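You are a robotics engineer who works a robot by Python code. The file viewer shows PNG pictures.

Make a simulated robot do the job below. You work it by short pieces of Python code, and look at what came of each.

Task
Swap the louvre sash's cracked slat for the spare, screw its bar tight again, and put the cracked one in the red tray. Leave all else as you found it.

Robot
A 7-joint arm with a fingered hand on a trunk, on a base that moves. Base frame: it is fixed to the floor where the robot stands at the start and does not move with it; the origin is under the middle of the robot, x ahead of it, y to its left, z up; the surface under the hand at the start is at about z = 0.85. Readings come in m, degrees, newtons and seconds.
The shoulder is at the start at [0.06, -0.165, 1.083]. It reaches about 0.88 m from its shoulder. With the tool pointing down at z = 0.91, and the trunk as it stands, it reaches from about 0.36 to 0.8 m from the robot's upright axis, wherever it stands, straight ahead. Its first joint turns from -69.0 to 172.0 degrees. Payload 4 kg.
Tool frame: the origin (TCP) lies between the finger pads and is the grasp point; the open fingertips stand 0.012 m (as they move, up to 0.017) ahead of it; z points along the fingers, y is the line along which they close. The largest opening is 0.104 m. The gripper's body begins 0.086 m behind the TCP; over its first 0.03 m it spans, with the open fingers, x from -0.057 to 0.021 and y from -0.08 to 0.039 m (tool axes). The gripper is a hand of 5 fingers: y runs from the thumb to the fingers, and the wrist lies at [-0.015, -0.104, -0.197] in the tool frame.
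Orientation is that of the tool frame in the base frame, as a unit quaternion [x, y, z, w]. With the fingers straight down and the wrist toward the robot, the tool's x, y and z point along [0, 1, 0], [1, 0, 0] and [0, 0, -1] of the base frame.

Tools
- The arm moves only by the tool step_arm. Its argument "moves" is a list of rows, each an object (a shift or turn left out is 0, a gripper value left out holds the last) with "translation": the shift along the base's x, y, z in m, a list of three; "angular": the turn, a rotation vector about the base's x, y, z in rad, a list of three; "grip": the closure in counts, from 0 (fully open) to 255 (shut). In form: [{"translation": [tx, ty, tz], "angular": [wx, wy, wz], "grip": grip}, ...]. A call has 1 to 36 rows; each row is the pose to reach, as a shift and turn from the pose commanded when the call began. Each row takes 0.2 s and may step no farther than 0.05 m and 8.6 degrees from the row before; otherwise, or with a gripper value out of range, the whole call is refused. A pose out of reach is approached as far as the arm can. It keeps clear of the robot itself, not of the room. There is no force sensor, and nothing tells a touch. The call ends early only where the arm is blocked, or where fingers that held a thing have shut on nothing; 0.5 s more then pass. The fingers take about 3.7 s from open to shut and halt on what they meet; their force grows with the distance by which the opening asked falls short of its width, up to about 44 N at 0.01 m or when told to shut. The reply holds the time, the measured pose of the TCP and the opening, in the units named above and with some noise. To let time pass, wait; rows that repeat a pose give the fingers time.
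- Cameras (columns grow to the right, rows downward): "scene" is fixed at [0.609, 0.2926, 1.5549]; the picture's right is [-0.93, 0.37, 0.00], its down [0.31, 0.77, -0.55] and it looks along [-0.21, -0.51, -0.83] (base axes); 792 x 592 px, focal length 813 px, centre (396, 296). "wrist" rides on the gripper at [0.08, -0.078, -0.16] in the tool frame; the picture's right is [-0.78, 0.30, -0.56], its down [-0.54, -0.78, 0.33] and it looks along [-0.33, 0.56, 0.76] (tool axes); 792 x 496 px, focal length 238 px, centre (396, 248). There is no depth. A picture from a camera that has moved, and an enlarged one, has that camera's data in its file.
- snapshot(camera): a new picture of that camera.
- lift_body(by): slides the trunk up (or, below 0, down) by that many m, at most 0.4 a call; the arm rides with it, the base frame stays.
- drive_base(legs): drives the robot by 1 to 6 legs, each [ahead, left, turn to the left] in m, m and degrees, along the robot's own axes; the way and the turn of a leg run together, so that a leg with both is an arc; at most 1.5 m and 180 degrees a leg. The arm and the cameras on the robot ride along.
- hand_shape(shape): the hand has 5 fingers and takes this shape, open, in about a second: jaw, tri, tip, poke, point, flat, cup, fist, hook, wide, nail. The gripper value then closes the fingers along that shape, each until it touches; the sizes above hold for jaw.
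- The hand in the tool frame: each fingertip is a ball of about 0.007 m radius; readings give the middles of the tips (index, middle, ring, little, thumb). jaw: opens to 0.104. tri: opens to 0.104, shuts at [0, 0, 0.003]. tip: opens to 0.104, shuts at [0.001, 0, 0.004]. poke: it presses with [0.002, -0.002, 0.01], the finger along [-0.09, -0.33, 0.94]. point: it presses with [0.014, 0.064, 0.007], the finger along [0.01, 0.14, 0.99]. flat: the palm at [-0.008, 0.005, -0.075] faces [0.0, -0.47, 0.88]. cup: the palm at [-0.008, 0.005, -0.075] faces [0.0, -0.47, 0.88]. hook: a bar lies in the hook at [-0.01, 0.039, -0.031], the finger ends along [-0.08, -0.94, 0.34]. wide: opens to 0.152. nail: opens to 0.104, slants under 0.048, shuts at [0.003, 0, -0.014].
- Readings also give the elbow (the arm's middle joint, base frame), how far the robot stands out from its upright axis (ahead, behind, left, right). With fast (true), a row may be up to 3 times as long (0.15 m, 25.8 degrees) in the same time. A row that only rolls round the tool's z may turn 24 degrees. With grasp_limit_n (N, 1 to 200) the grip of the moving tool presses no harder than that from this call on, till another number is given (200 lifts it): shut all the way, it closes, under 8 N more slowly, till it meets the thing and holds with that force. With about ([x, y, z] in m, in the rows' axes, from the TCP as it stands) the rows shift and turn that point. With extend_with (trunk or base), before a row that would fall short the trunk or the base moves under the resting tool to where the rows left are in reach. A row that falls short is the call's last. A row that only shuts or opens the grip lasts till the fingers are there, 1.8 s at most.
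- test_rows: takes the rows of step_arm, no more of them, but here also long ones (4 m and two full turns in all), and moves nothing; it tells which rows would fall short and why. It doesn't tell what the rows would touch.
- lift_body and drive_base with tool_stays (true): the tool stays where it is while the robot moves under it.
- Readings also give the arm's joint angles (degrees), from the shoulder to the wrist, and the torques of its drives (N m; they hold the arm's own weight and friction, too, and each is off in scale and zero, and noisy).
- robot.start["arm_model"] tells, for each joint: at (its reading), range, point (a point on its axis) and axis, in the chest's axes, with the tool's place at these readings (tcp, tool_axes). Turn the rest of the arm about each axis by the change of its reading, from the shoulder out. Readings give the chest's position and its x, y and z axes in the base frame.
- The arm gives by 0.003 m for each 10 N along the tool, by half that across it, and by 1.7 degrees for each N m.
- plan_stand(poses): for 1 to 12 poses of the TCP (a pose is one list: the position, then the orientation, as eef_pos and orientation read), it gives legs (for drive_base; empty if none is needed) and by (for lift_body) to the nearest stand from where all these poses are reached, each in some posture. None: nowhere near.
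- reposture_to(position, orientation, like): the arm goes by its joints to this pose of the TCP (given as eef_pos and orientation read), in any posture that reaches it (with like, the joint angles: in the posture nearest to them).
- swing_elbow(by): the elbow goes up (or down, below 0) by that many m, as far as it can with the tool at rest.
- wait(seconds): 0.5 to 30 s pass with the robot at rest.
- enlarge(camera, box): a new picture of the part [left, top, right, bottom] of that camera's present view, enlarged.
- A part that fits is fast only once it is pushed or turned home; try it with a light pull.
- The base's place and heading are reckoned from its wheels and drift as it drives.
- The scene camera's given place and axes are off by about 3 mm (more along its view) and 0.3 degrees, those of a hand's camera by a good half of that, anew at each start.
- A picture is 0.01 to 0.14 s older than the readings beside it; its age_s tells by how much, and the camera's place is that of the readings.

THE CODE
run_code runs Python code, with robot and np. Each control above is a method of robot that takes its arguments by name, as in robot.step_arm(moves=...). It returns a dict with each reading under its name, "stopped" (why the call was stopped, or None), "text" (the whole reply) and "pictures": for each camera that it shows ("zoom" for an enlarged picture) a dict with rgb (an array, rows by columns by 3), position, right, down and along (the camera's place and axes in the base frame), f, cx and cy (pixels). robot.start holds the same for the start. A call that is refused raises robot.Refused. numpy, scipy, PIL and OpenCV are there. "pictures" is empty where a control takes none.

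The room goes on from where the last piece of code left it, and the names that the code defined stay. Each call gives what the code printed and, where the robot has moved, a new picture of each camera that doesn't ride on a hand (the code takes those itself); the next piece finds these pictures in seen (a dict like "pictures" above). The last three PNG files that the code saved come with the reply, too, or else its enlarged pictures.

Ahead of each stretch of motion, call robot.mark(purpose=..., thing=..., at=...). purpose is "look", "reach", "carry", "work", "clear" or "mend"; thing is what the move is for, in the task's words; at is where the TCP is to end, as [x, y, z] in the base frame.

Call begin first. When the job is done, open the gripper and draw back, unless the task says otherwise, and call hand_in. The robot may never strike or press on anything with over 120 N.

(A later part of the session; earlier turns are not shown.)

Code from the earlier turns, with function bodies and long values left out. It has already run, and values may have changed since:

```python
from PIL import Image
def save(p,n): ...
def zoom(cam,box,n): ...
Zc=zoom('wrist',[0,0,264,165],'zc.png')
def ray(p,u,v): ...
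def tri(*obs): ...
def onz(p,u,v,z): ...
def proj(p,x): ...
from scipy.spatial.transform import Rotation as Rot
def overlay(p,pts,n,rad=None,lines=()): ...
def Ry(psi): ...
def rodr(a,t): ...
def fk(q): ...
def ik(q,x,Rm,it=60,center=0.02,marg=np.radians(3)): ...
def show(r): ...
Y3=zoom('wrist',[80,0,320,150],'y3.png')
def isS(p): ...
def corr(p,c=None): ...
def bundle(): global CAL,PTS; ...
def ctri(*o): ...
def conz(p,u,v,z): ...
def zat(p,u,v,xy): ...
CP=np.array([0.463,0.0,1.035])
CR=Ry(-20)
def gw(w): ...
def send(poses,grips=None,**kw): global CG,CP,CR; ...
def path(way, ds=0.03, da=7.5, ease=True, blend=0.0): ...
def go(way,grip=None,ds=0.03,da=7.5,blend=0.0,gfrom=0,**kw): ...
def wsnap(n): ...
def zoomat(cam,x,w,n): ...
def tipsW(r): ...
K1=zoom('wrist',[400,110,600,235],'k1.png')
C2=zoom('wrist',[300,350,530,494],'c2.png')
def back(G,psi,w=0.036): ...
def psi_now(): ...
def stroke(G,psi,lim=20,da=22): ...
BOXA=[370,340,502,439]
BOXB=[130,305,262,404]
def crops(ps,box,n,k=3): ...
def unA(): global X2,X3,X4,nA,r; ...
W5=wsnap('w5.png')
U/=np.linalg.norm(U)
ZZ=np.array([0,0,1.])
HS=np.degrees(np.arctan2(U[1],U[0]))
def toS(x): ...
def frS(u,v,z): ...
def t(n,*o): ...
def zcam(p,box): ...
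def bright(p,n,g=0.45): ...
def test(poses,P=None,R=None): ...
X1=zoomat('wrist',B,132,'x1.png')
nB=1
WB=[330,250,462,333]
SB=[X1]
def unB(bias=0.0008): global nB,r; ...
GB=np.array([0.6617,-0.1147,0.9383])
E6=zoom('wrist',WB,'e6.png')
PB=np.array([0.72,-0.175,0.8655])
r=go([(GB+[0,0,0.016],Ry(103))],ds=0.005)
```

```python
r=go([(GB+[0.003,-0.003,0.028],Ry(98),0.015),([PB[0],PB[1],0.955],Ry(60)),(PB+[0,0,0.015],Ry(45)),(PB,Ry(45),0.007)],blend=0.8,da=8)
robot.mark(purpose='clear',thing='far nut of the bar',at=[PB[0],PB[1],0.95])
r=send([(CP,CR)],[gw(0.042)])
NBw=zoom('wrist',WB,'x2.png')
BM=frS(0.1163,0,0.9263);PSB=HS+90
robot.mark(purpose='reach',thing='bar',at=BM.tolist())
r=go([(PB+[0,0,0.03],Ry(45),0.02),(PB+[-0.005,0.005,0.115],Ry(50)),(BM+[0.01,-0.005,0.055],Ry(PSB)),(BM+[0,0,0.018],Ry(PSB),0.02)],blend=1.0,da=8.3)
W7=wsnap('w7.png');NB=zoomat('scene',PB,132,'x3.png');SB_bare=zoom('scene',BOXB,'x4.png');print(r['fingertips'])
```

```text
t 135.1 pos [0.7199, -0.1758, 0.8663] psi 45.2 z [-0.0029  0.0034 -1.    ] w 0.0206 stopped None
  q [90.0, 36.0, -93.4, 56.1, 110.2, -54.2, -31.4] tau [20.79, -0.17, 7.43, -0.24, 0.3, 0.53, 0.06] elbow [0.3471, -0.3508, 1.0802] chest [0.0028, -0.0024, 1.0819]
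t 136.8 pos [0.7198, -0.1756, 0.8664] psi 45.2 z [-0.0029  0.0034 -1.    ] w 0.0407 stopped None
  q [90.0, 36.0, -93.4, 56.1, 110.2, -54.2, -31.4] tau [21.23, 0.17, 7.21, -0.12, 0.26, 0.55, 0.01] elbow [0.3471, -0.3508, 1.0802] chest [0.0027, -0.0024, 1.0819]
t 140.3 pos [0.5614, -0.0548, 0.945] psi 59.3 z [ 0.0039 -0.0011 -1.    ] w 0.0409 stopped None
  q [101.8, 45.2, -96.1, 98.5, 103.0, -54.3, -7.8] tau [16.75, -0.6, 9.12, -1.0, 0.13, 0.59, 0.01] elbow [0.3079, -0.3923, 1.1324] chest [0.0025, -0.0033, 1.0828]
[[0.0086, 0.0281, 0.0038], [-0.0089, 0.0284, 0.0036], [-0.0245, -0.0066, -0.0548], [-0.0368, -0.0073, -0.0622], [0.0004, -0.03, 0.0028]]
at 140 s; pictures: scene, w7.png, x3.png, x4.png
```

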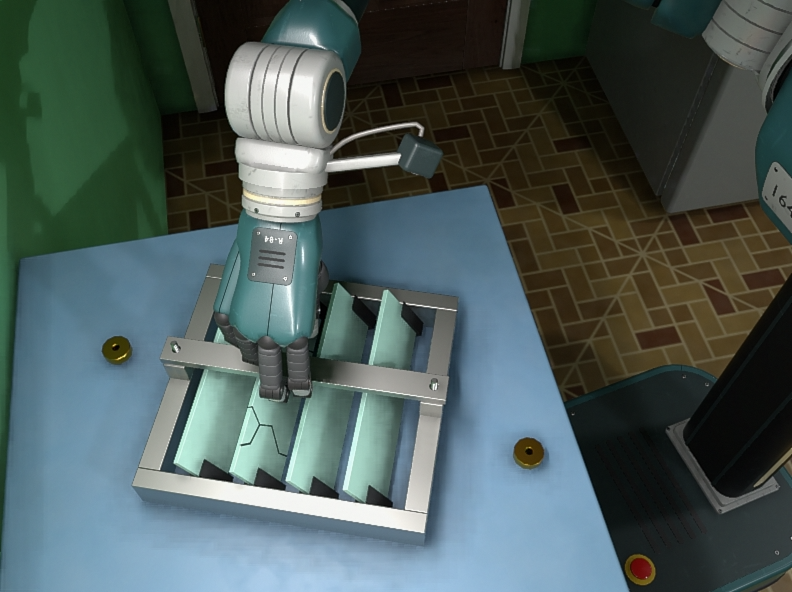

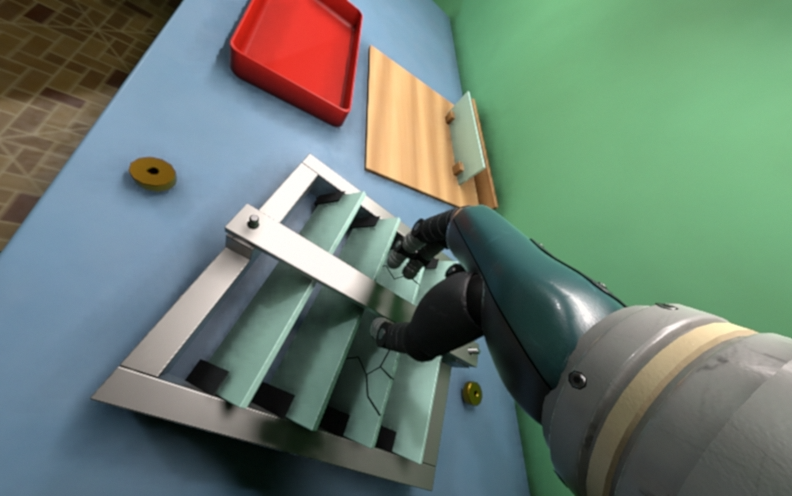

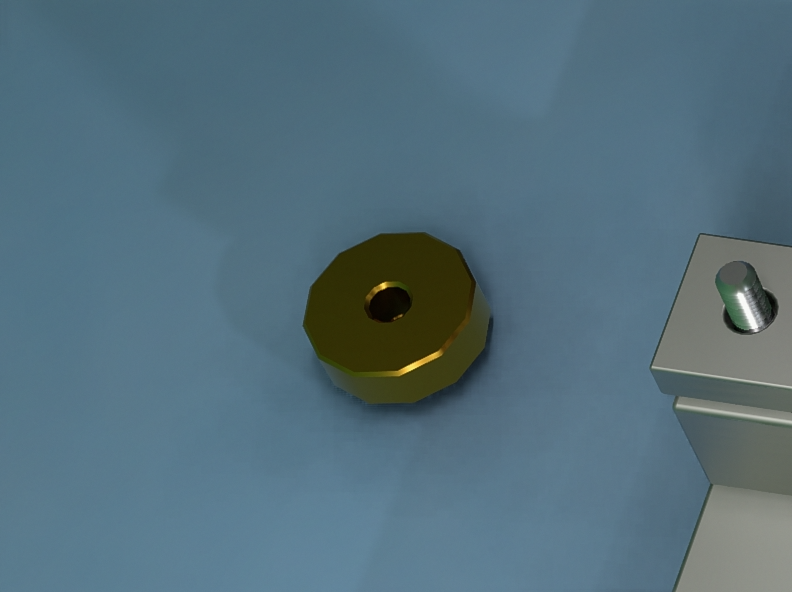

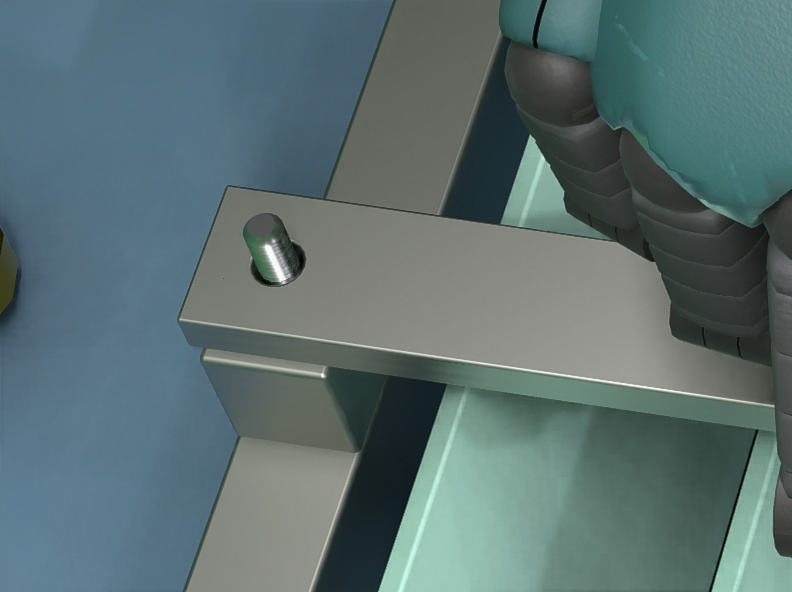

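```python
K4=zoom('wrist',[370,75,570,200],'k4.png');K5=zoom('wrist',[200,0,420,138],'k5.png')
BM=frS(0.1163,0.0008,0.9260)
r=go([(BM,Ry(PSB))],ds=0.008)
r=send([(CP,CR)],[255],grasp_limit_n=20);print(r['fingertips'])
BarSeatW=wsnap('w8.png');BarSeatA=zoom('wrist',[150,140,290,228],'x1.png');BarSeatB=zoom('wrist',[420,310,552,393],'x1.png');rBarSeat=r
robot.mark(purpose='carry',thing='bar',at=[0.443,-0.195,0.861])
r=go([(BM+[0,0,0.009],Ry(PSB))],ds=0.004);print(r['fingertips'])
X2=zoom('wrist',[130,140,520,384],'x2.png');X3=zoom('scene',BOXA,'x3.png');X4=zoom('scene',BOXB,'x4.png')
```

```text
t 141.4 pos [0.5614, -0.0538, 0.9256] psi 59.3 z [ 0.0019 -0.0005 -1.    ] w 0.0409 stopped None
  q [100.0, 45.3, -96.6, 98.8, 101.3, -52.6, -7.6] tau [16.82, -0.08, 8.55, -0.59, -0.03, 0.75, 0.01] elbow [0.3104, -0.3926, 1.1269] chest [0.0025, -0.0033, 1.0827]
t 143.2 pos [0.5613, -0.0538, 0.9259] psi 59.3 z [ 0.0039 -0.0011 -1.    ] w 0.018 stopped None
  q [100.0, 45.3, -96.6, 98.8, 101.4, -52.6, -7.7] tau [17.13, -0.97, 8.79, -1.07, 0.02, 0.67, 0.04] elbow [0.3104, -0.3926, 1.1269] chest [0.0023, -0.0033, 1.0828]
[[0.008, 0.0153, 0.0036], [-0.0092, 0.0165, 0.0046], [-0.0251, -0.0066, -0.061], [-0.0357, -0.007, -0.0672], [0.0002, -0.0172, 0.0031]]
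t 144.4 pos [0.5616, -0.0537, 0.9341] psi 59.1 z [ 0.0005  0.0019 -1.    ] w 0.0131 stopped None
  q [100.6, 45.2, -96.0, 98.7, 101.8, -53.5, -7.4] tau [19.16, 0.57, 10.43, -0.71, 0.22, 0.64, 0.04] elbow [0.3082, -0.3927, 1.1287] chest [0.0045, -0.0031, 1.0851]
[[0.0083, 0.0132, 0.003], [-0.0086, 0.0135, 0.0038], [-0.0249, -0.0037, -0.0654], [-0.0364, -0.0048, -0.0706], [0.0003, -0.0115, 0.0024]]
at 144 s; pictures: scene, x2.png, x3.png, x4.png
```

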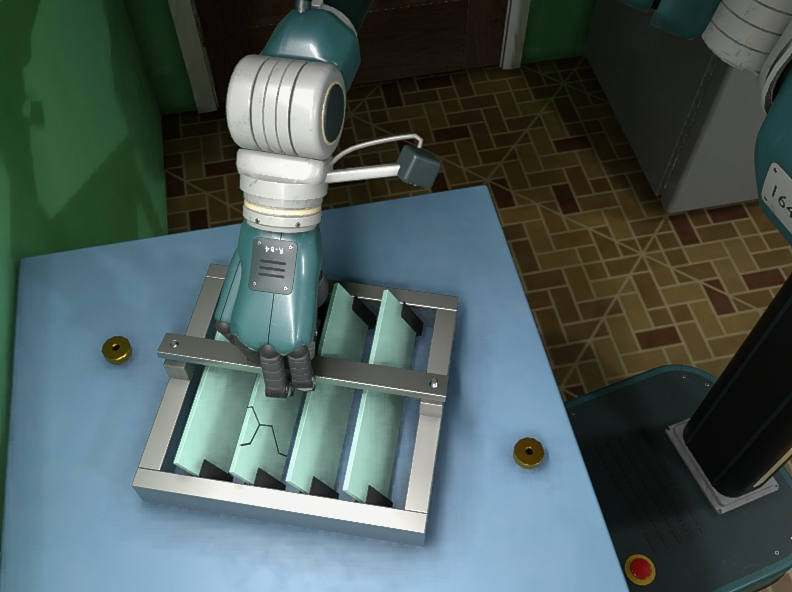

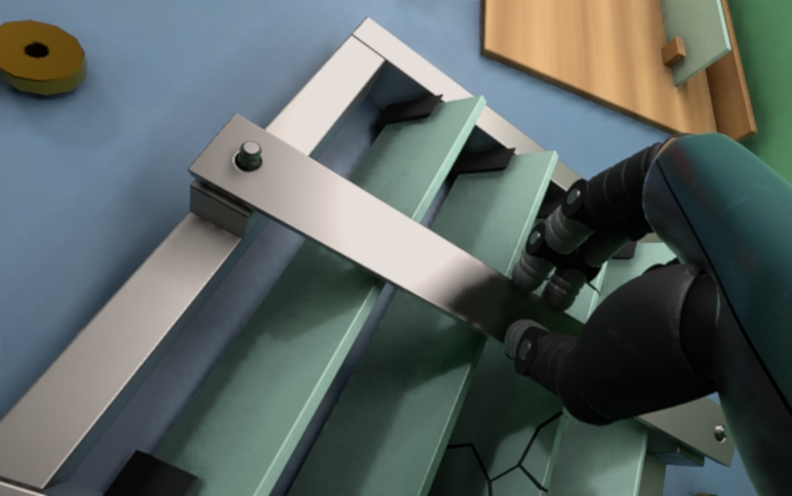

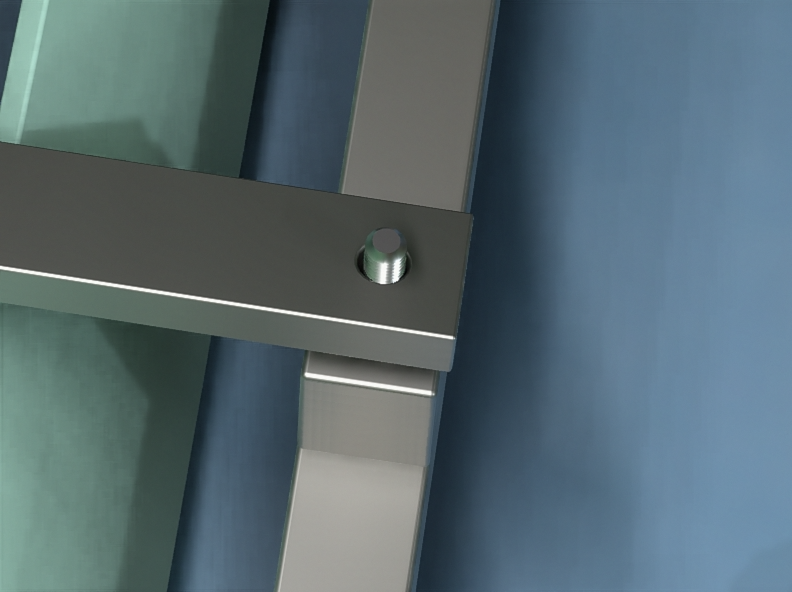

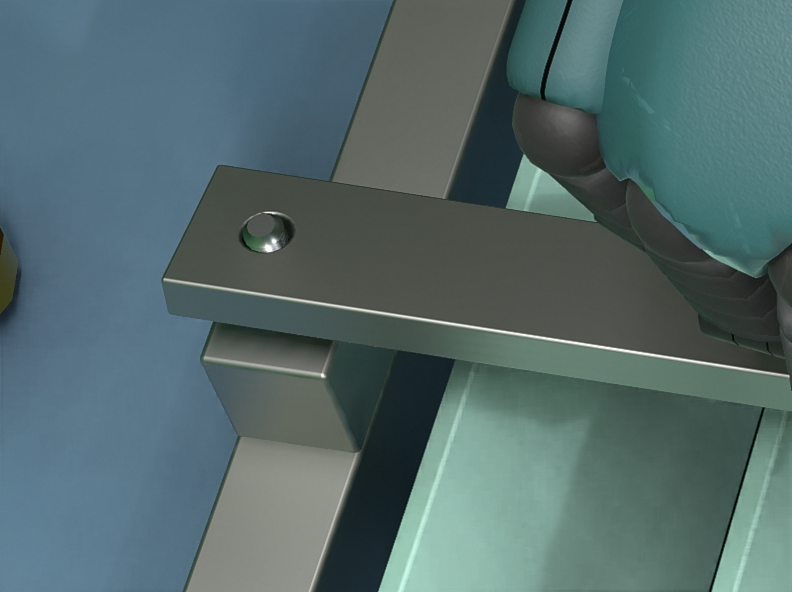

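```python
BM2=frS(0.1205,0.0008,0.9228)
robot.mark(purpose='mend',thing='bar',at=BM2.tolist())
r=go([(BM+[0,0,0.002],Ry(PSB))],ds=0.004)
r=send([(CP,CR)],[gw(0.036)]);print(r['fingertips'])
X2=zoom('wrist',[130,140,520,384],'x2.png');X3=zoom('scene',BOXA,'x3.png');X4=zoom('scene',BOXB,'x4.png')
```

```text
t 145.4 pos [0.5608, -0.0531, 0.9329] psi 59.0 z [ 0.0044  0.0009 -1.    ] w 0.0135 stopped None
  q [100.2, 45.2, -96.0, 98.5, 101.5, -53.2, -7.5] tau [14.25, -0.79, 6.52, -1.03, -0.24, 0.1, -0.13] elbow [0.3101, -0.3944, 1.1249] chest [0.0022, -0.0026, 1.0849]
!!! t: 145.4
eef_pos: [0.5608, -0.0531, 0.9329]
orientation: [0.267, 0.964, 0.001, 0.002]
gripper_width: 0.0135
shape: tri
fingertips: [[0.0083, 0.0132, 0.003], [-0.0086, 0.0135, 0.0038], [-0.0249, -0.0037, -0.0654], [-0.0364, -0.0048, -0.0706], [0.0003, -0.0115, 0.0024]]
joint angles: [100.2, 45.2, -96.0, 98.5, 101.5, -53.2, -7.5]
joint torques: [14.25, -0.79, 6.52, -1.03, -0.24, 0.1, -0.13]
elbow: [0.3101, -0.3944, 1.1249]
joints allow a turn about the tool's z of: [200.0, -150.0]
trunk travel left (down, up): [-0.578, 0.332]
robot x, y, heading: [0.0014, -0.0008, 0.3]
stands out: [0.628, 0.24, 0.24, 0.465]
chest position: [0.0022, -0.0026, 1.0849]
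chest axes: [[1.0, -0.0001, -0.0023], [0.0001, 1.0, 0.0022], [0.0023, -0.0022, 1.0]]
t 147.2 pos [0.5616, -0.0526, 0.9295] psi 59.3 z [ 0.0025  0.0014 -1.    ] w 0.0365 stopped None
  q [100.0, 45.2, -96.1, 98.8, 101.3, -53.0, -7.5] tau [17.01, -0.44, 8.66, -1.1, 0.01, 0.67, 0.04] elbow [0.31, -0.3922, 1.1257] chest [0.0027, -0.0029, 1.0848]
[[0.009, 0.024, 0.0042], [-0.0077, 0.0253, 0.0038], [-0.0245, -0.0073, -0.0559], [-0.0375, -0.0076, -0.062], [0.0001, -0.0263, 0.003]]
at 147 s; pictures: scene, x2.png, x3.png, x4.png
```

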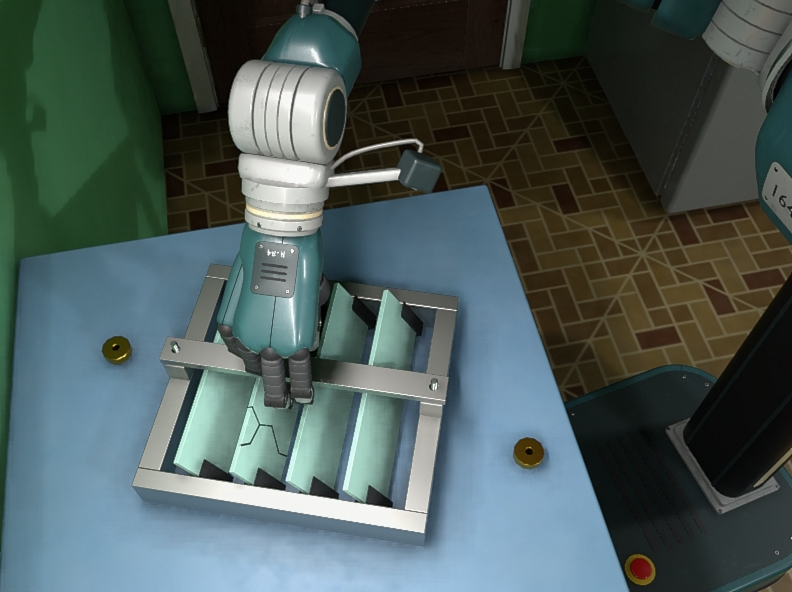

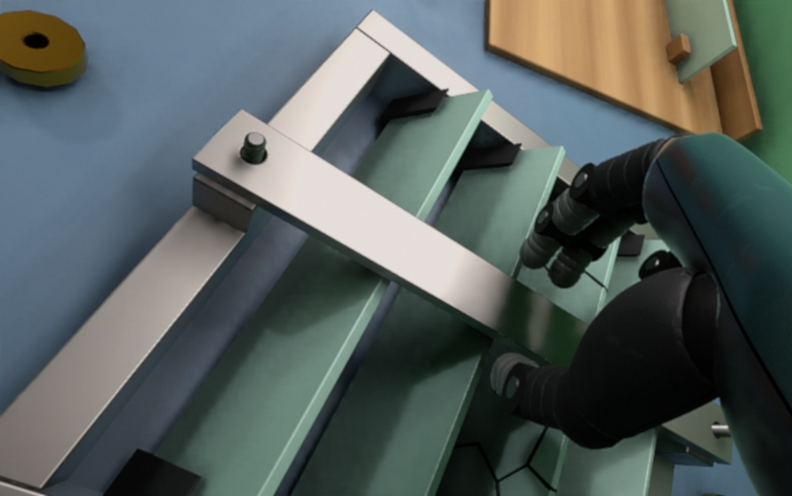

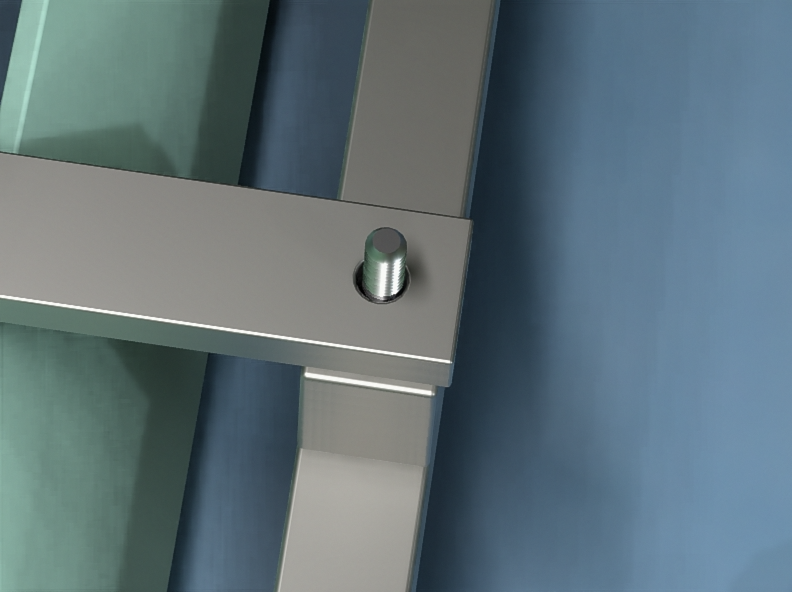

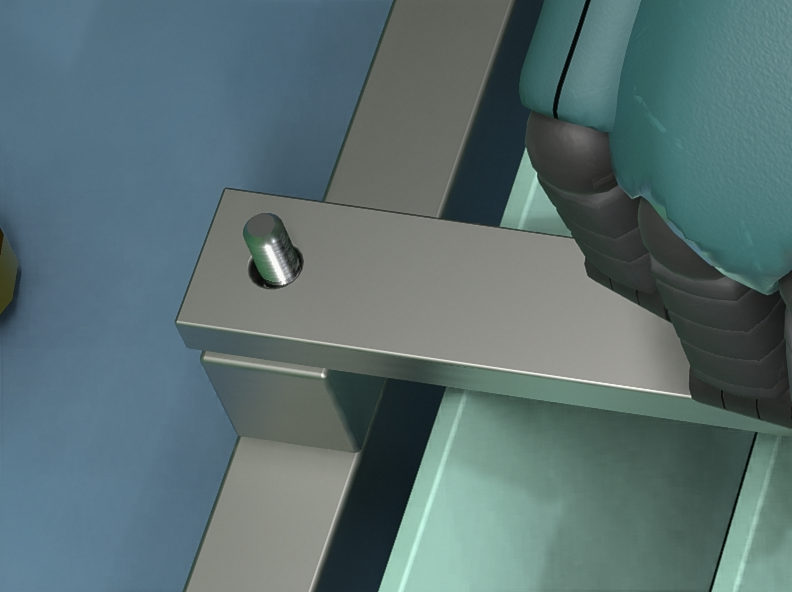

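```python
RB=Rot.from_rotvec(U*np.radians(1.5))*Ry(PSB)
BM2=frS(0.1208,0.0008,0.9225)
r=go([(BM2+[0,0,0.003],RB),(BM2,RB)],ds=0.005)
print([toS(x) for x in tipsW(r)])
r=send([(CP,CR)],[255],grasp_limit_n=18);print(r['fingertips']);print([toS(x) for x in tipsW(r)])
X2=zoom('wrist',WB,'x2.png');bright(X2,'x2.png',0.6)
```

```text
t 148.1 pos [0.5667, -0.0556, 0.9239] psi 59.3 z [ 0.0067  0.0168 -0.9998] w 0.0365 stopped None
  q [98.7, 45.8, -95.8, 98.2, 101.6, -51.9, -9.0] tau [16.93, -0.12, 8.55, -0.2, -0.03, 0.79, 0.1] elbow [0.309, -0.3979, 1.1192] chest [0.0027, -0.0021, 1.0834]
[array([0.1116, 0.0256, 0.9202]), array([0.1283, 0.0269, 0.9205]), array([ 0.1462, -0.0067,  0.9789]), array([ 0.1584, -0.0071,  0.9856]), array([ 0.1206, -0.0247,  0.9204])]
t 149.9 pos [0.5672, -0.0554, 0.9234] psi 59.3 z [ 0.0118  0.0279 -0.9995] w 0.0191 stopped None
  q [98.4, 46.0, -95.6, 98.2, 101.7, -51.4, -9.3] tau [16.79, -0.97, 8.63, -0.48, 0.11, 0.6, 0.03] elbow [0.3082, -0.3972, 1.1194] chest [0.0026, -0.0022, 1.0835]
[[0.0092, 0.0149, 0.0026], [-0.0084, 0.0145, 0.0044], [-0.0249, -0.0073, -0.0601], [-0.036, -0.0083, -0.0671], [-0.0002, -0.0187, 0.0033]]
[array([0.1118, 0.0169, 0.9213]), array([0.1294, 0.0166, 0.9194]), array([ 0.1462, -0.0071,  0.9832]), array([ 0.1573, -0.0083,  0.9901]), array([ 0.1213, -0.0166,  0.9195])]
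at 150 s; pictures: scene, x2.png
```

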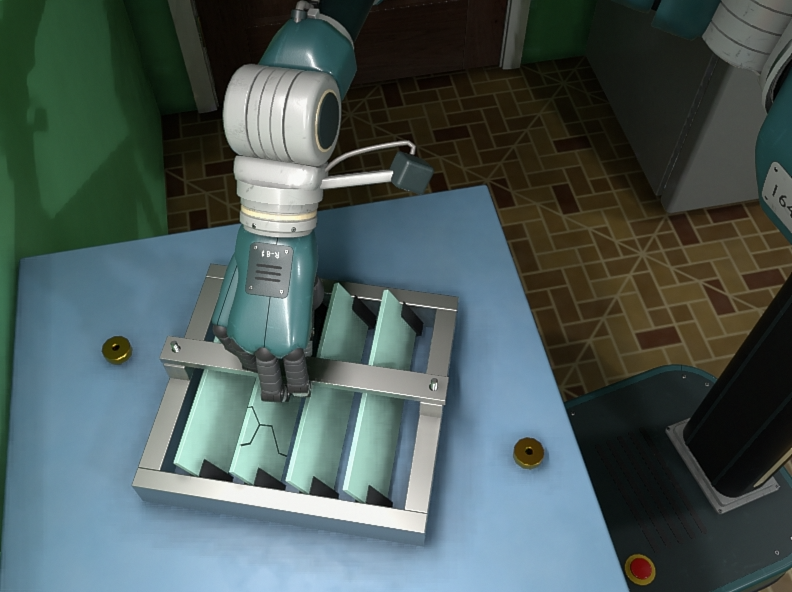

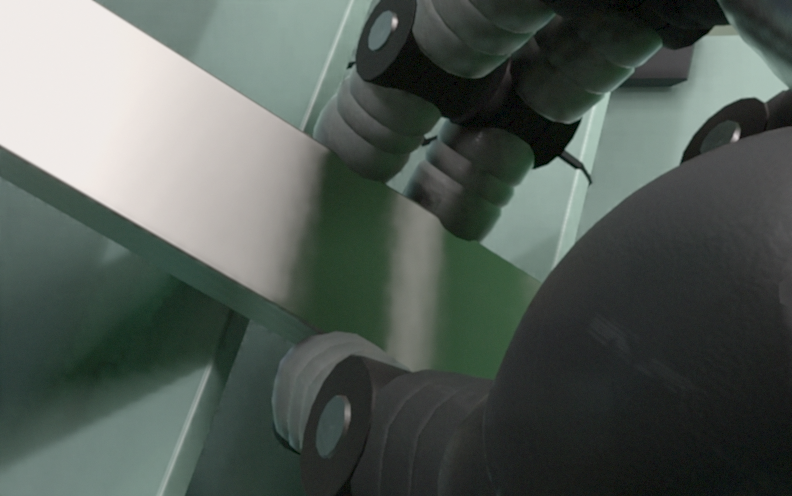

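```python
BarSeatA=zoom('wrist',[150,140,290,228],'x1.png');BarSeatB=zoom('wrist',[420,310,552,393],'x1.png');rBarSeat=r
robot.mark(purpose='carry',thing='bar',at=[0.765,0.085,0.864])
r=go([(BM2+[0,0,0.011],RB)],ds=0.004);print(r['fingertips'])
X2=zoom('wrist',[130,140,520,384],'x2.png');X3=zoom('scene',BOXA,'x3.png');X4=zoom('scene',BOXB,'x4.png')
```

```text
t 151.1 pos [0.5668, -0.0563, 0.9336] psi 59.3 z [ 0.0094  0.0265 -0.9996] w 0.0179 stopped None
  q [100.7, 45.9, -96.6, 98.1, 103.5, -51.9, -9.5] tau [18.2, -0.43, 9.39, -0.65, 0.12, 0.7, 0.11] elbow [0.3078, -0.3951, 1.1269] chest [0.0028, -0.002, 1.083]
[[0.0088, 0.0156, 0.0038], [-0.008, 0.0152, 0.0038], [-0.0248, -0.0053, -0.0651], [-0.0373, -0.0051, -0.0701], [-0.0002, -0.0187, 0.0033]]
at 151 s; pictures: scene, x2.png, x3.png, x4.png
```

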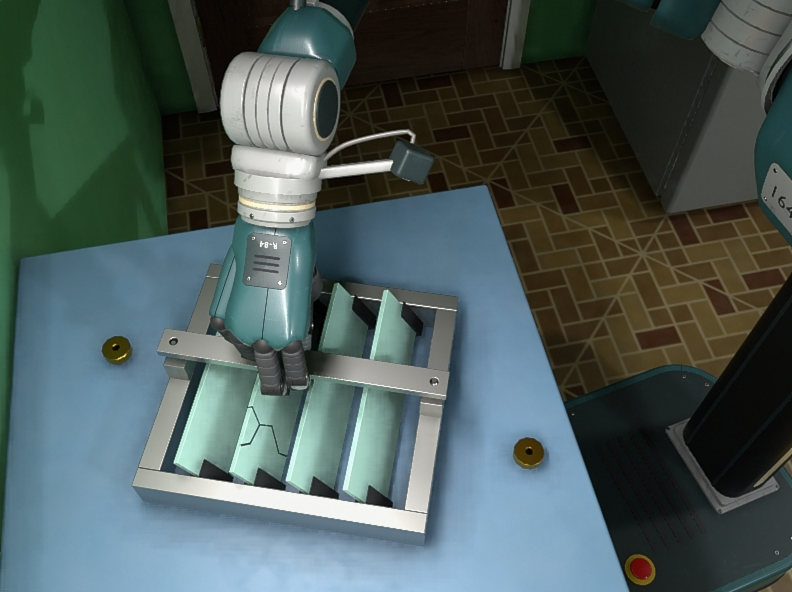

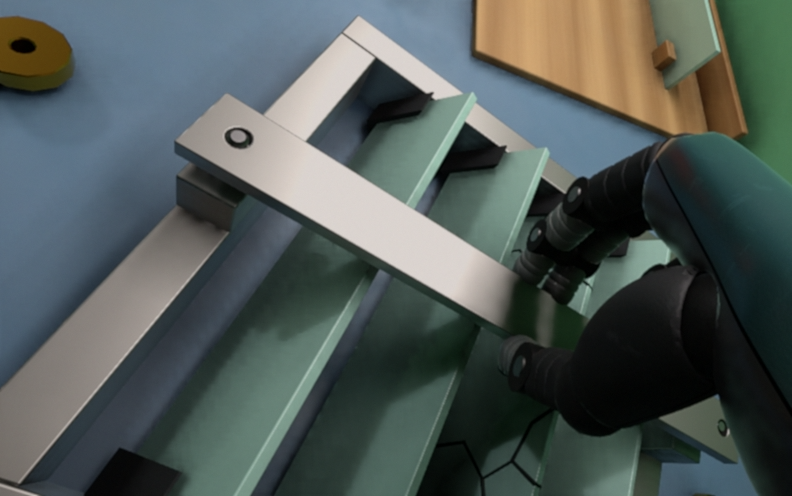

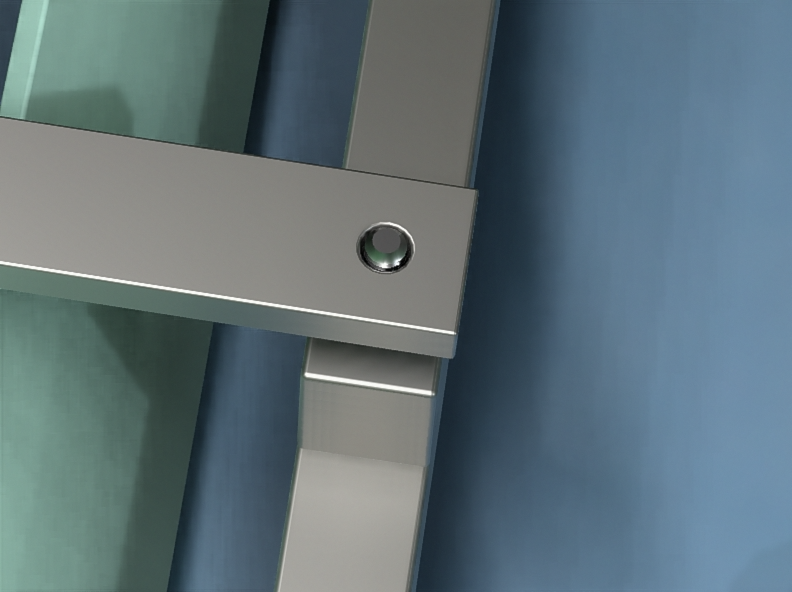

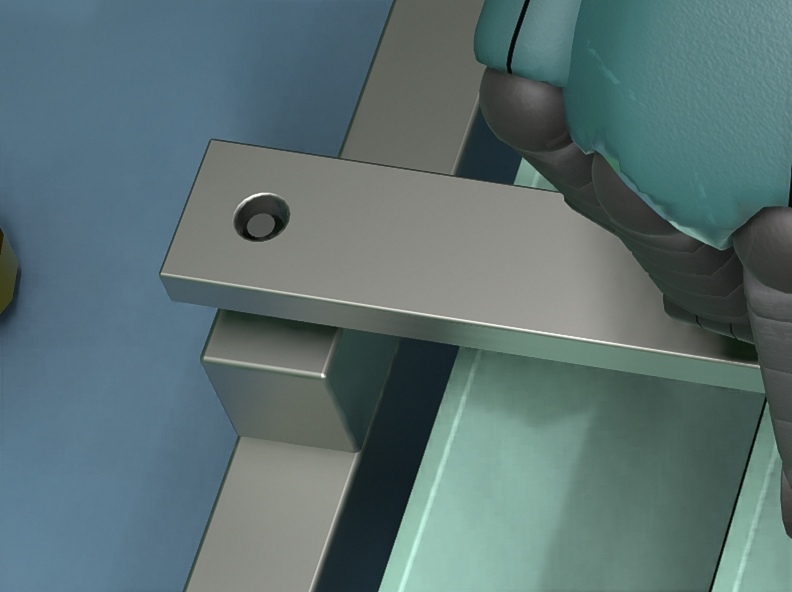

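```python
r=go([(BM2+[0,0,0.025],RB,0.005),(BM2+[0,0,0.05],RB,0.012)]);print(r['fingertips'])
HA_w=zoom('wrist',[150,140,290,228],'a.png');HB_w=zoom('wrist',[420,310,552,393],'b.png')
HA_s=zoom('scene',[370,315,502,414],'c.png');HB_s=zoom('scene',[110,280,242,379],'d.png')
def stack(ps,n,g=1):
    ims=[Image.fromarray(((np.asarray(p['rgb'])/255.)**g*255).astype(np.uint8)) for p in ps]
    o=Image.new('RGB',(792,sum(i.height for i in ims)));y=0
    for i in ims:o.paste(i,(0,y));y+=i.height
    o.save(n)
stack([HA_w,HA_s],'s1.png');stack([HB_w,HB_s],'s2.png');stack([K4,K5],'s3.png')
```

```text
t 152.6 pos [0.5662, -0.0564, 0.9735] psi 59.3 z [ 0.0118  0.0279 -0.9995] w 0.0179 stopped None
  q [103.4, 45.5, -93.9, 96.8, 105.9, -56.3, -9.3] tau [17.83, -1.51, 9.36, -1.36, 0.18, 0.77, 0.02] elbow [0.307, -0.3913, 1.1388] chest [0.0026, -0.002, 1.083]
[[0.0088, 0.0156, 0.0038], [-0.0078, 0.0143, 0.004], [-0.0248, -0.0053, -0.0651], [-0.0373, -0.0051, -0.0701], [0.0012, -0.0191, 0.0038]]
at 153 s; pictures: scene, s1.png, s2.png, s3.png
```

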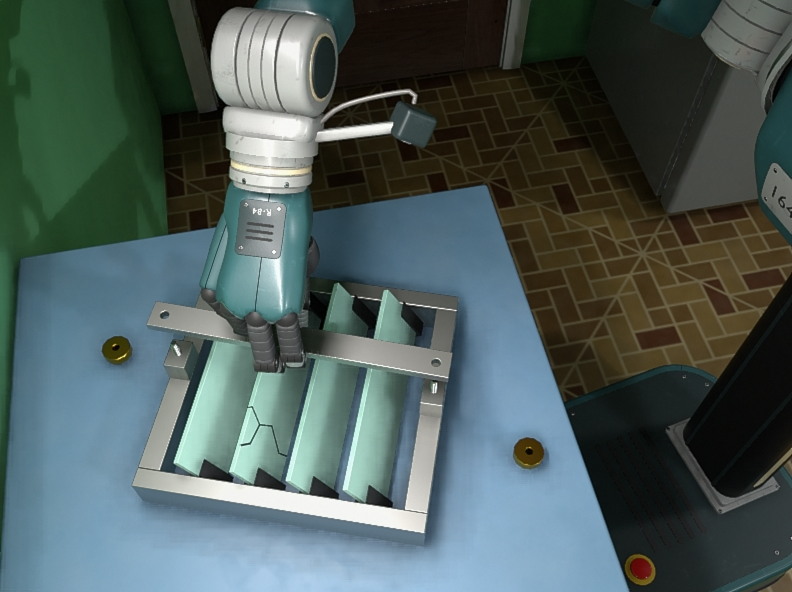

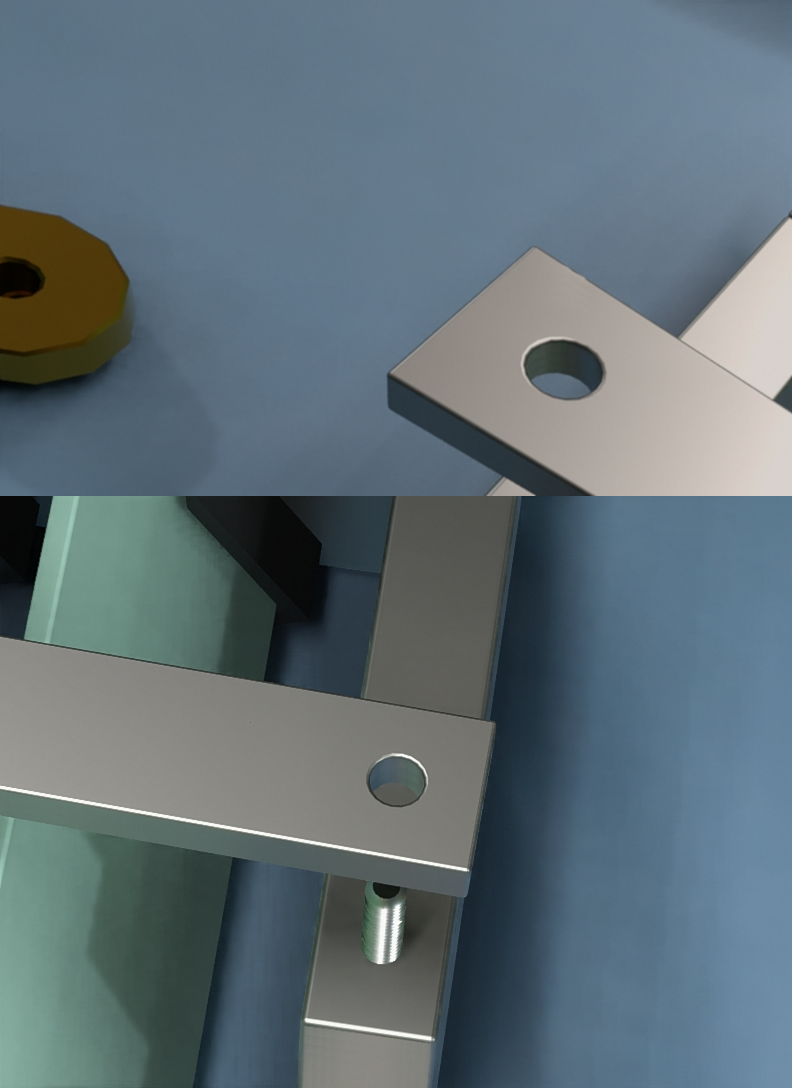

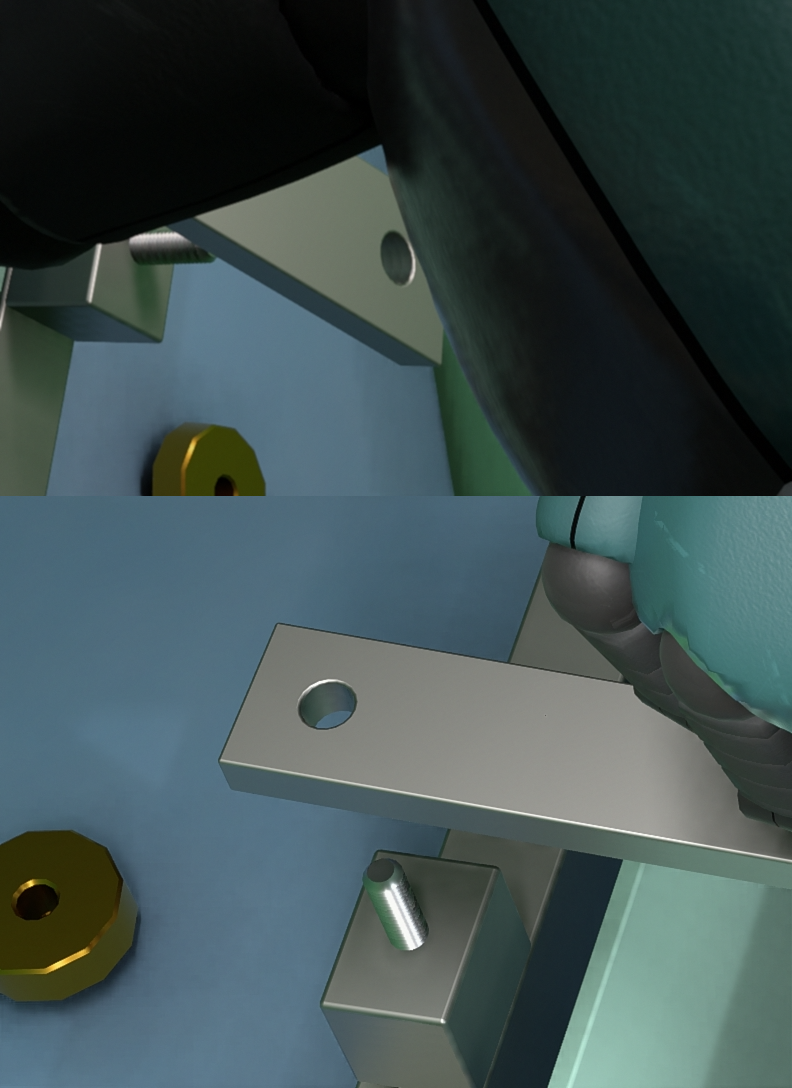

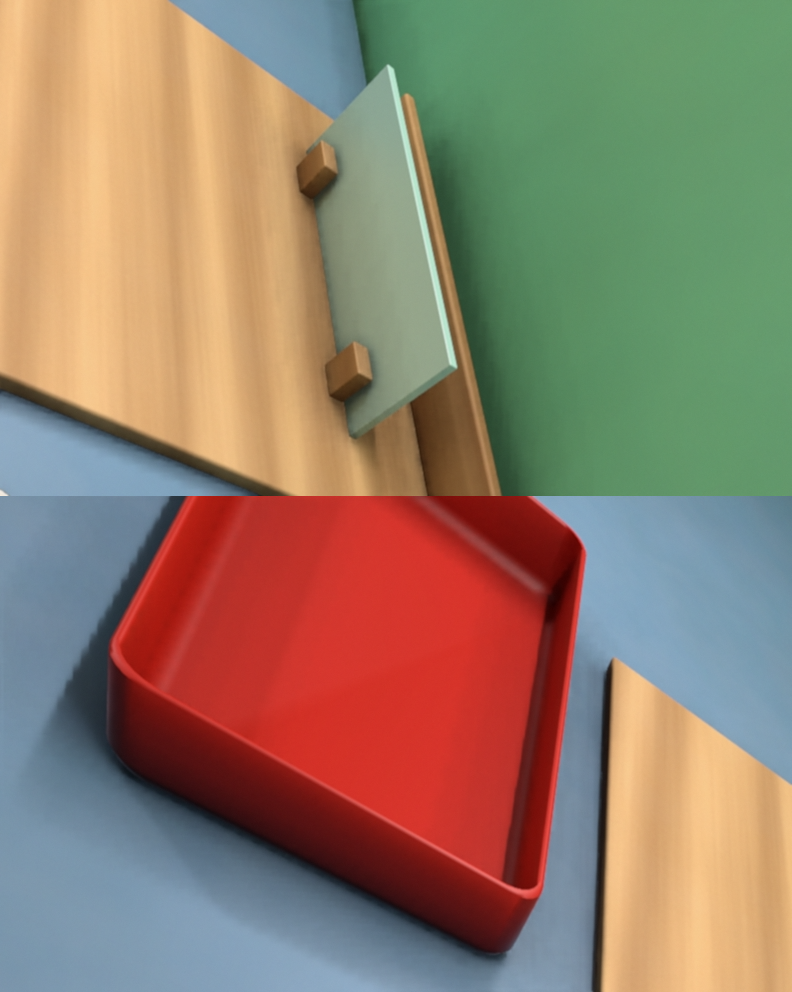

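```python
hA=t('holeA',(HA_w,564,368),(HA_s,397,284));hB=t('holeB',(HB_w,398,257),(HB_s,328,208));print(np.linalg.norm(hA-hB))
t('cA+',(HA_w,535,246),(HA_s,468,374));t('cA-',(HA_w,388,375),(HA_s,495,226))
t('spare top -y',(Y3,592,178),(K1,508,386),(K4,454,367));t('spare top +y',(W5,634,264),(K1,426,84),(K4,390,66))
t('spare bot -y',(Y3,577,295),(K4,353,437))
for p in ((Zc,255,126),(Zc,772,48),(Y3,716,297),(Y3,603,495),(K4,0,374),(K4,290,495),(C2,508,389)):print('board edge',conz(*p,0.8585))
print('board bottom',zat(Zc,257,142,conz(Zc,255,126,0.8585)))
def pose(r): return np.array(r['eef_pos']),Rot.from_quat(r['orientation'])
Pm,Rm=pose(r);xb=(hB-hA)/np.linalg.norm(hB-hA);yb=np.cross(ZZ,xb);yb/=np.linalg.norm(yb);zb=np.cross(xb,yb)
Rbar=Rot.from_matrix(np.array([xb,yb,zb]).T);cb=(hA+hB)/2
barR=Rm.inv()*Rbar;barP=Rm.inv().apply(cb-Pm);print(barP)
```

```text
holeA [0.4629 0.0073 0.9712] S [-0.0006  0.0023  0.9712] [0.0398 0.0398]
holeB [ 0.6597 -0.1179  0.9746] S [ 0.2325 -0.0043  0.9746] [0.1504 0.1504]
0.23320507108613292
cA+ [0.4594 0.0234 0.9709] S [-0.0119  0.0143  0.9709] [0.0021 0.0021]
cA- [0.4467 0.0036 0.9706] S [-0.0127 -0.0092  0.9706] [0.025 0.025]
spare top -y [0.8101 0.1624 0.9191] S [0.2179 0.3136 0.9191] [0.3931 0.3577 0.6695]
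spare top +y [0.8315 0.3546 0.9217] S [0.1377 0.4895 0.9217] [0.4803 0.6655 0.504 ]
spare bot -y [0.8089 0.1625 0.8597] S [0.2168 0.313  0.8597] [0.0137 0.0137]
board edge [0.6043 0.1417 0.8585]
board edge [0.8589 0.1055 0.8585]
board edge [0.8596 0.1051 0.8585]
board edge [0.6986 0.1272 0.8585]
board edge [0.6092 0.1406 0.8585]
board edge [0.7538 0.1194 0.8585]
board edge [0.6043 0.1427 0.8585]
board bottom [0.6032 0.1425 0.852 ]
[ 0.0047 -0.0016  0.0006]
at 153 s; pictures: none, as the robot has not moved
```

```python
Rrest=Rot.from_euler('x',2.8,degrees=True)*Rot.from_euler('z',-90,degrees=True);crest=np.array([0.765,0.084,0.8658])
Rt=Rrest*barR.inv();Pt=crest-Rt.apply(barP);print(Pt,Rt.as_matrix(),Rrest.apply([1,0,0]))
Rmid=Rot.from_rotvec((Rt*CR.inv()).as_rotvec()*0.8)*CR
way=[([0.68,0.03,0.975],Rmid),([Pt[0],Pt[1],0.955],Rt),(Pt+[0,0,0.012],Rt,0.022)]
print(test([w[:2] for w in way]+[(Pt,Rt)])['text'])
robot.mark(purpose='carry',thing='bar',at=Pt.tolist())
if not test([w[:2] for w in way]+[(Pt,Rt)])['would fall short']:
    r=go(way,ds=0.025,da=7,blend=1.0);W9=wsnap('w9.png');X3=zoom('scene',[0,400,256,592],'x3.png')
```

```text
[0.7667 0.0793 0.8661] [[-0.0302  0.9991  0.0299]
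 [ 0.9972  0.0281  0.0687]
 [ 0.0678  0.0318 -0.9972]] [ 0.     -0.9988 -0.0488]
every row is in reach
fingertips at the last pose, as now bent (base frame): [[0.782, 0.089, 0.863], [0.781, 0.072, 0.862], [0.761, 0.05, 0.929], [0.761, 0.037, 0.933], [0.748, 0.08, 0.863]]
Traceback (most recent call last):
  File "code46", line 7, in <module>
    if not test([w[:2] for w in way]+[(Pt,Rt)])['would fall short']:
           ~~~~~~~~~~~~~~~~~~~~~~~~~~~~~~~~~~~~^^^^^^^^^^^^^^^^^^^^
KeyError: 'would fall short'
at 153 s; pictures: scene
```

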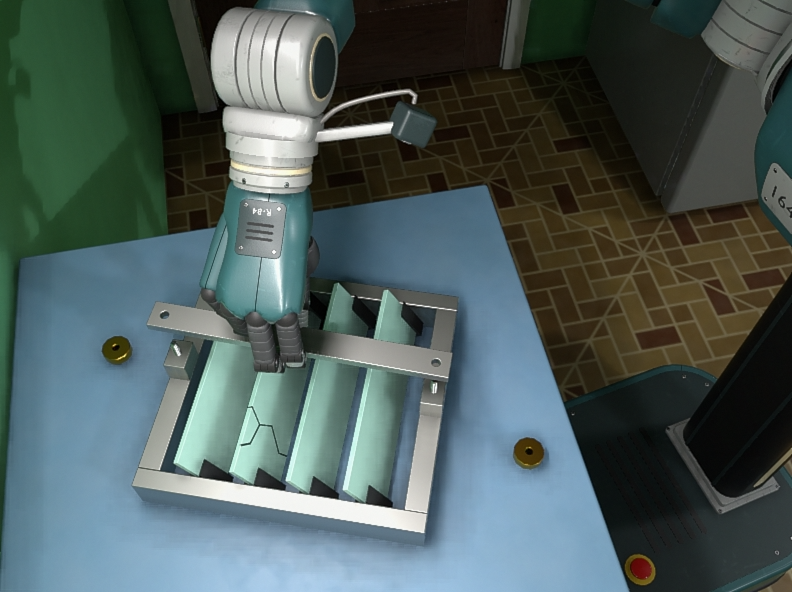

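```python
r=go(way,ds=0.025,da=7,blend=1.0);W9=wsnap('w9.png');X3=zoom('scene',[0,400,256,592],'x3.png');print(r['fingertips'])
```

```text
t 156.3 pos [0.7666, 0.0802, 0.8792] psi 2.0 z [ 0.0312  0.0726 -0.9969] w 0.0168 stopped None
  q [95.0, -0.1, -106.1, 42.3, 78.8, -52.0, 50.9] tau [24.17, 1.29, 5.5, -1.75, -0.45, 0.54, 0.04] elbow [0.3995, -0.1446, 1.1072] chest [0.004, -0.0021, 1.0834]
[[0.0088, 0.0156, 0.0038], [-0.0078, 0.0143, 0.004], [-0.0248, -0.0053, -0.0651], [-0.0373, -0.0051, -0.0701], [0.0012, -0.0191, 0.0038]]
at 156 s; pictures: scene, w9.png, x3.png
```

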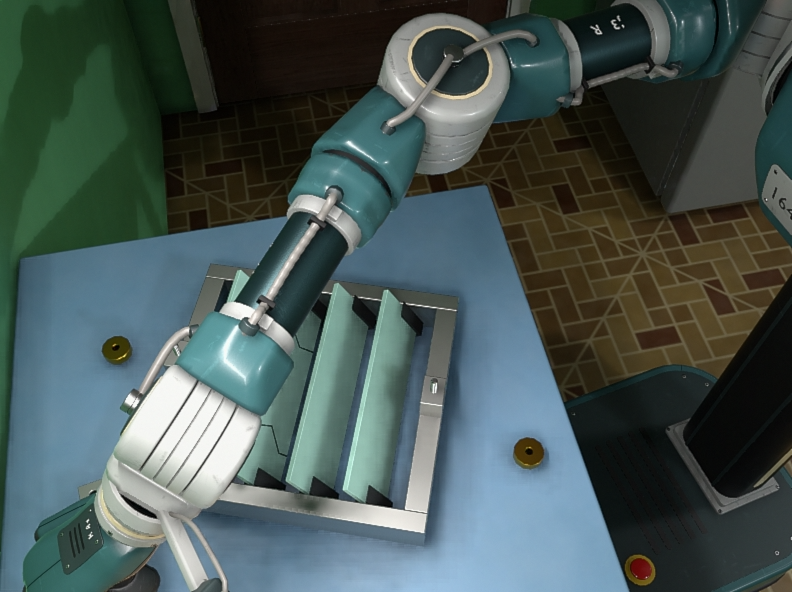

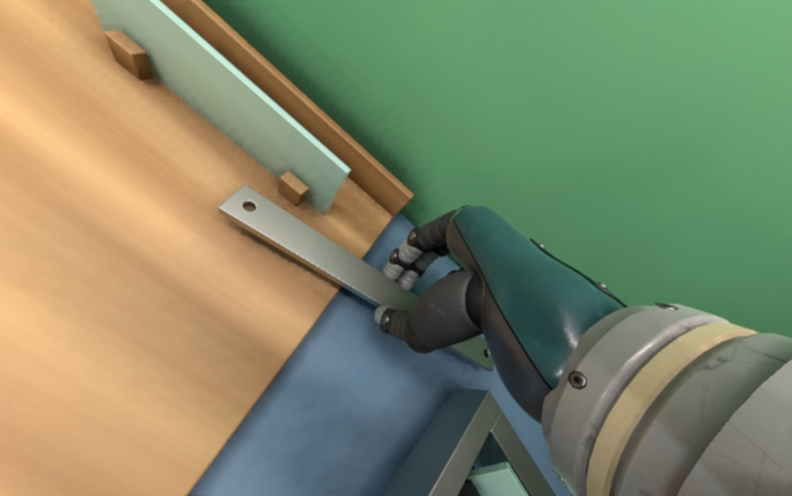

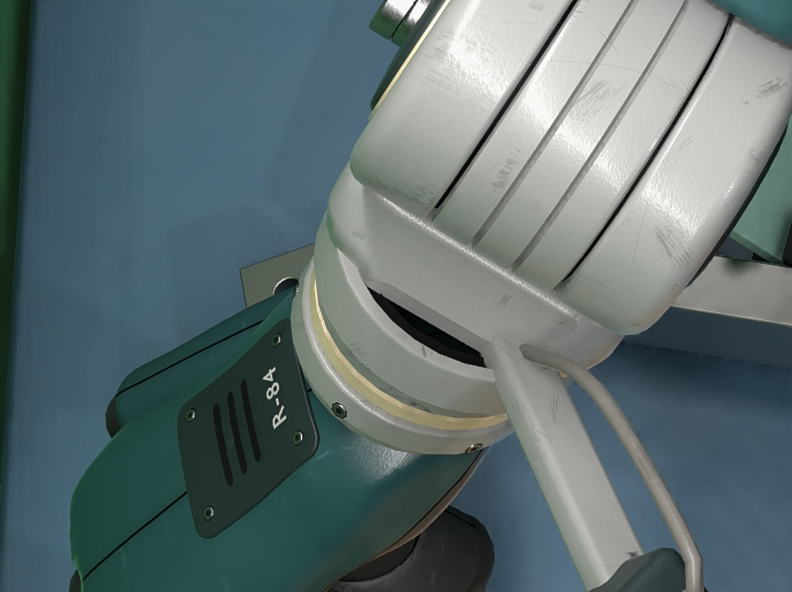

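```python
r=go([(Pt,Rt)],ds=0.005)
robot.mark(purpose='clear',thing='bar',at=(Pt+[0,0,0.08]).tolist())
r=send([(CP,CR)],[gw(0.038)]);print(r['fingertips'])
rBarRest=r;BarRestP,BarRestR=Pt.copy(),Rt
RA_w=zoom('wrist',[190,140,370,253],'ra.png');RB_w=zoom('wrist',[420,310,552,393],'rb.png');K6=zoom('wrist',[70,0,250,113],'k6.png');F1=zoom('wrist',[350,200,560,332],'f1.png');W10=wsnap('w10.png')
stack([RA_w,RB_w],'s1.png');stack([K6,F1],'s2.png',0.7)
```

```text
t 157.6 pos [0.7672, 0.0797, 0.8672] psi 2.0 z [ 0.0312  0.0726 -0.9969] w 0.0168 stopped None
  q [94.7, -0.6, -108.8, 41.8, 80.4, -50.1, 51.4] tau [23.4, 1.15, 5.41, -2.17, -0.56, 0.63, 0.08] elbow [0.3978, -0.1423, 1.1072] chest [0.0041, -0.0021, 1.0836]
t 159.3 pos [0.7674, 0.0811, 0.8663] psi 2.0 z [ 0.0312  0.0726 -0.9969] w 0.0355 stopped None
  q [94.7, -0.6, -108.8, 41.9, 80.3, -50.2, 51.5] tau [22.74, 0.82, 5.03, -2.39, -0.41, 0.5, -0.01] elbow [0.3955, -0.1415, 1.105] chest [0.0038, -0.0021, 1.0836]
[[0.0093, 0.0263, 0.0047], [-0.008, 0.0252, 0.0037], [-0.0247, -0.0068, -0.0558], [-0.0358, -0.0081, -0.0627], [-0.0006, -0.0269, 0.0036]]
at 159 s; pictures: scene, w10.png, s1.png, s2.png
```

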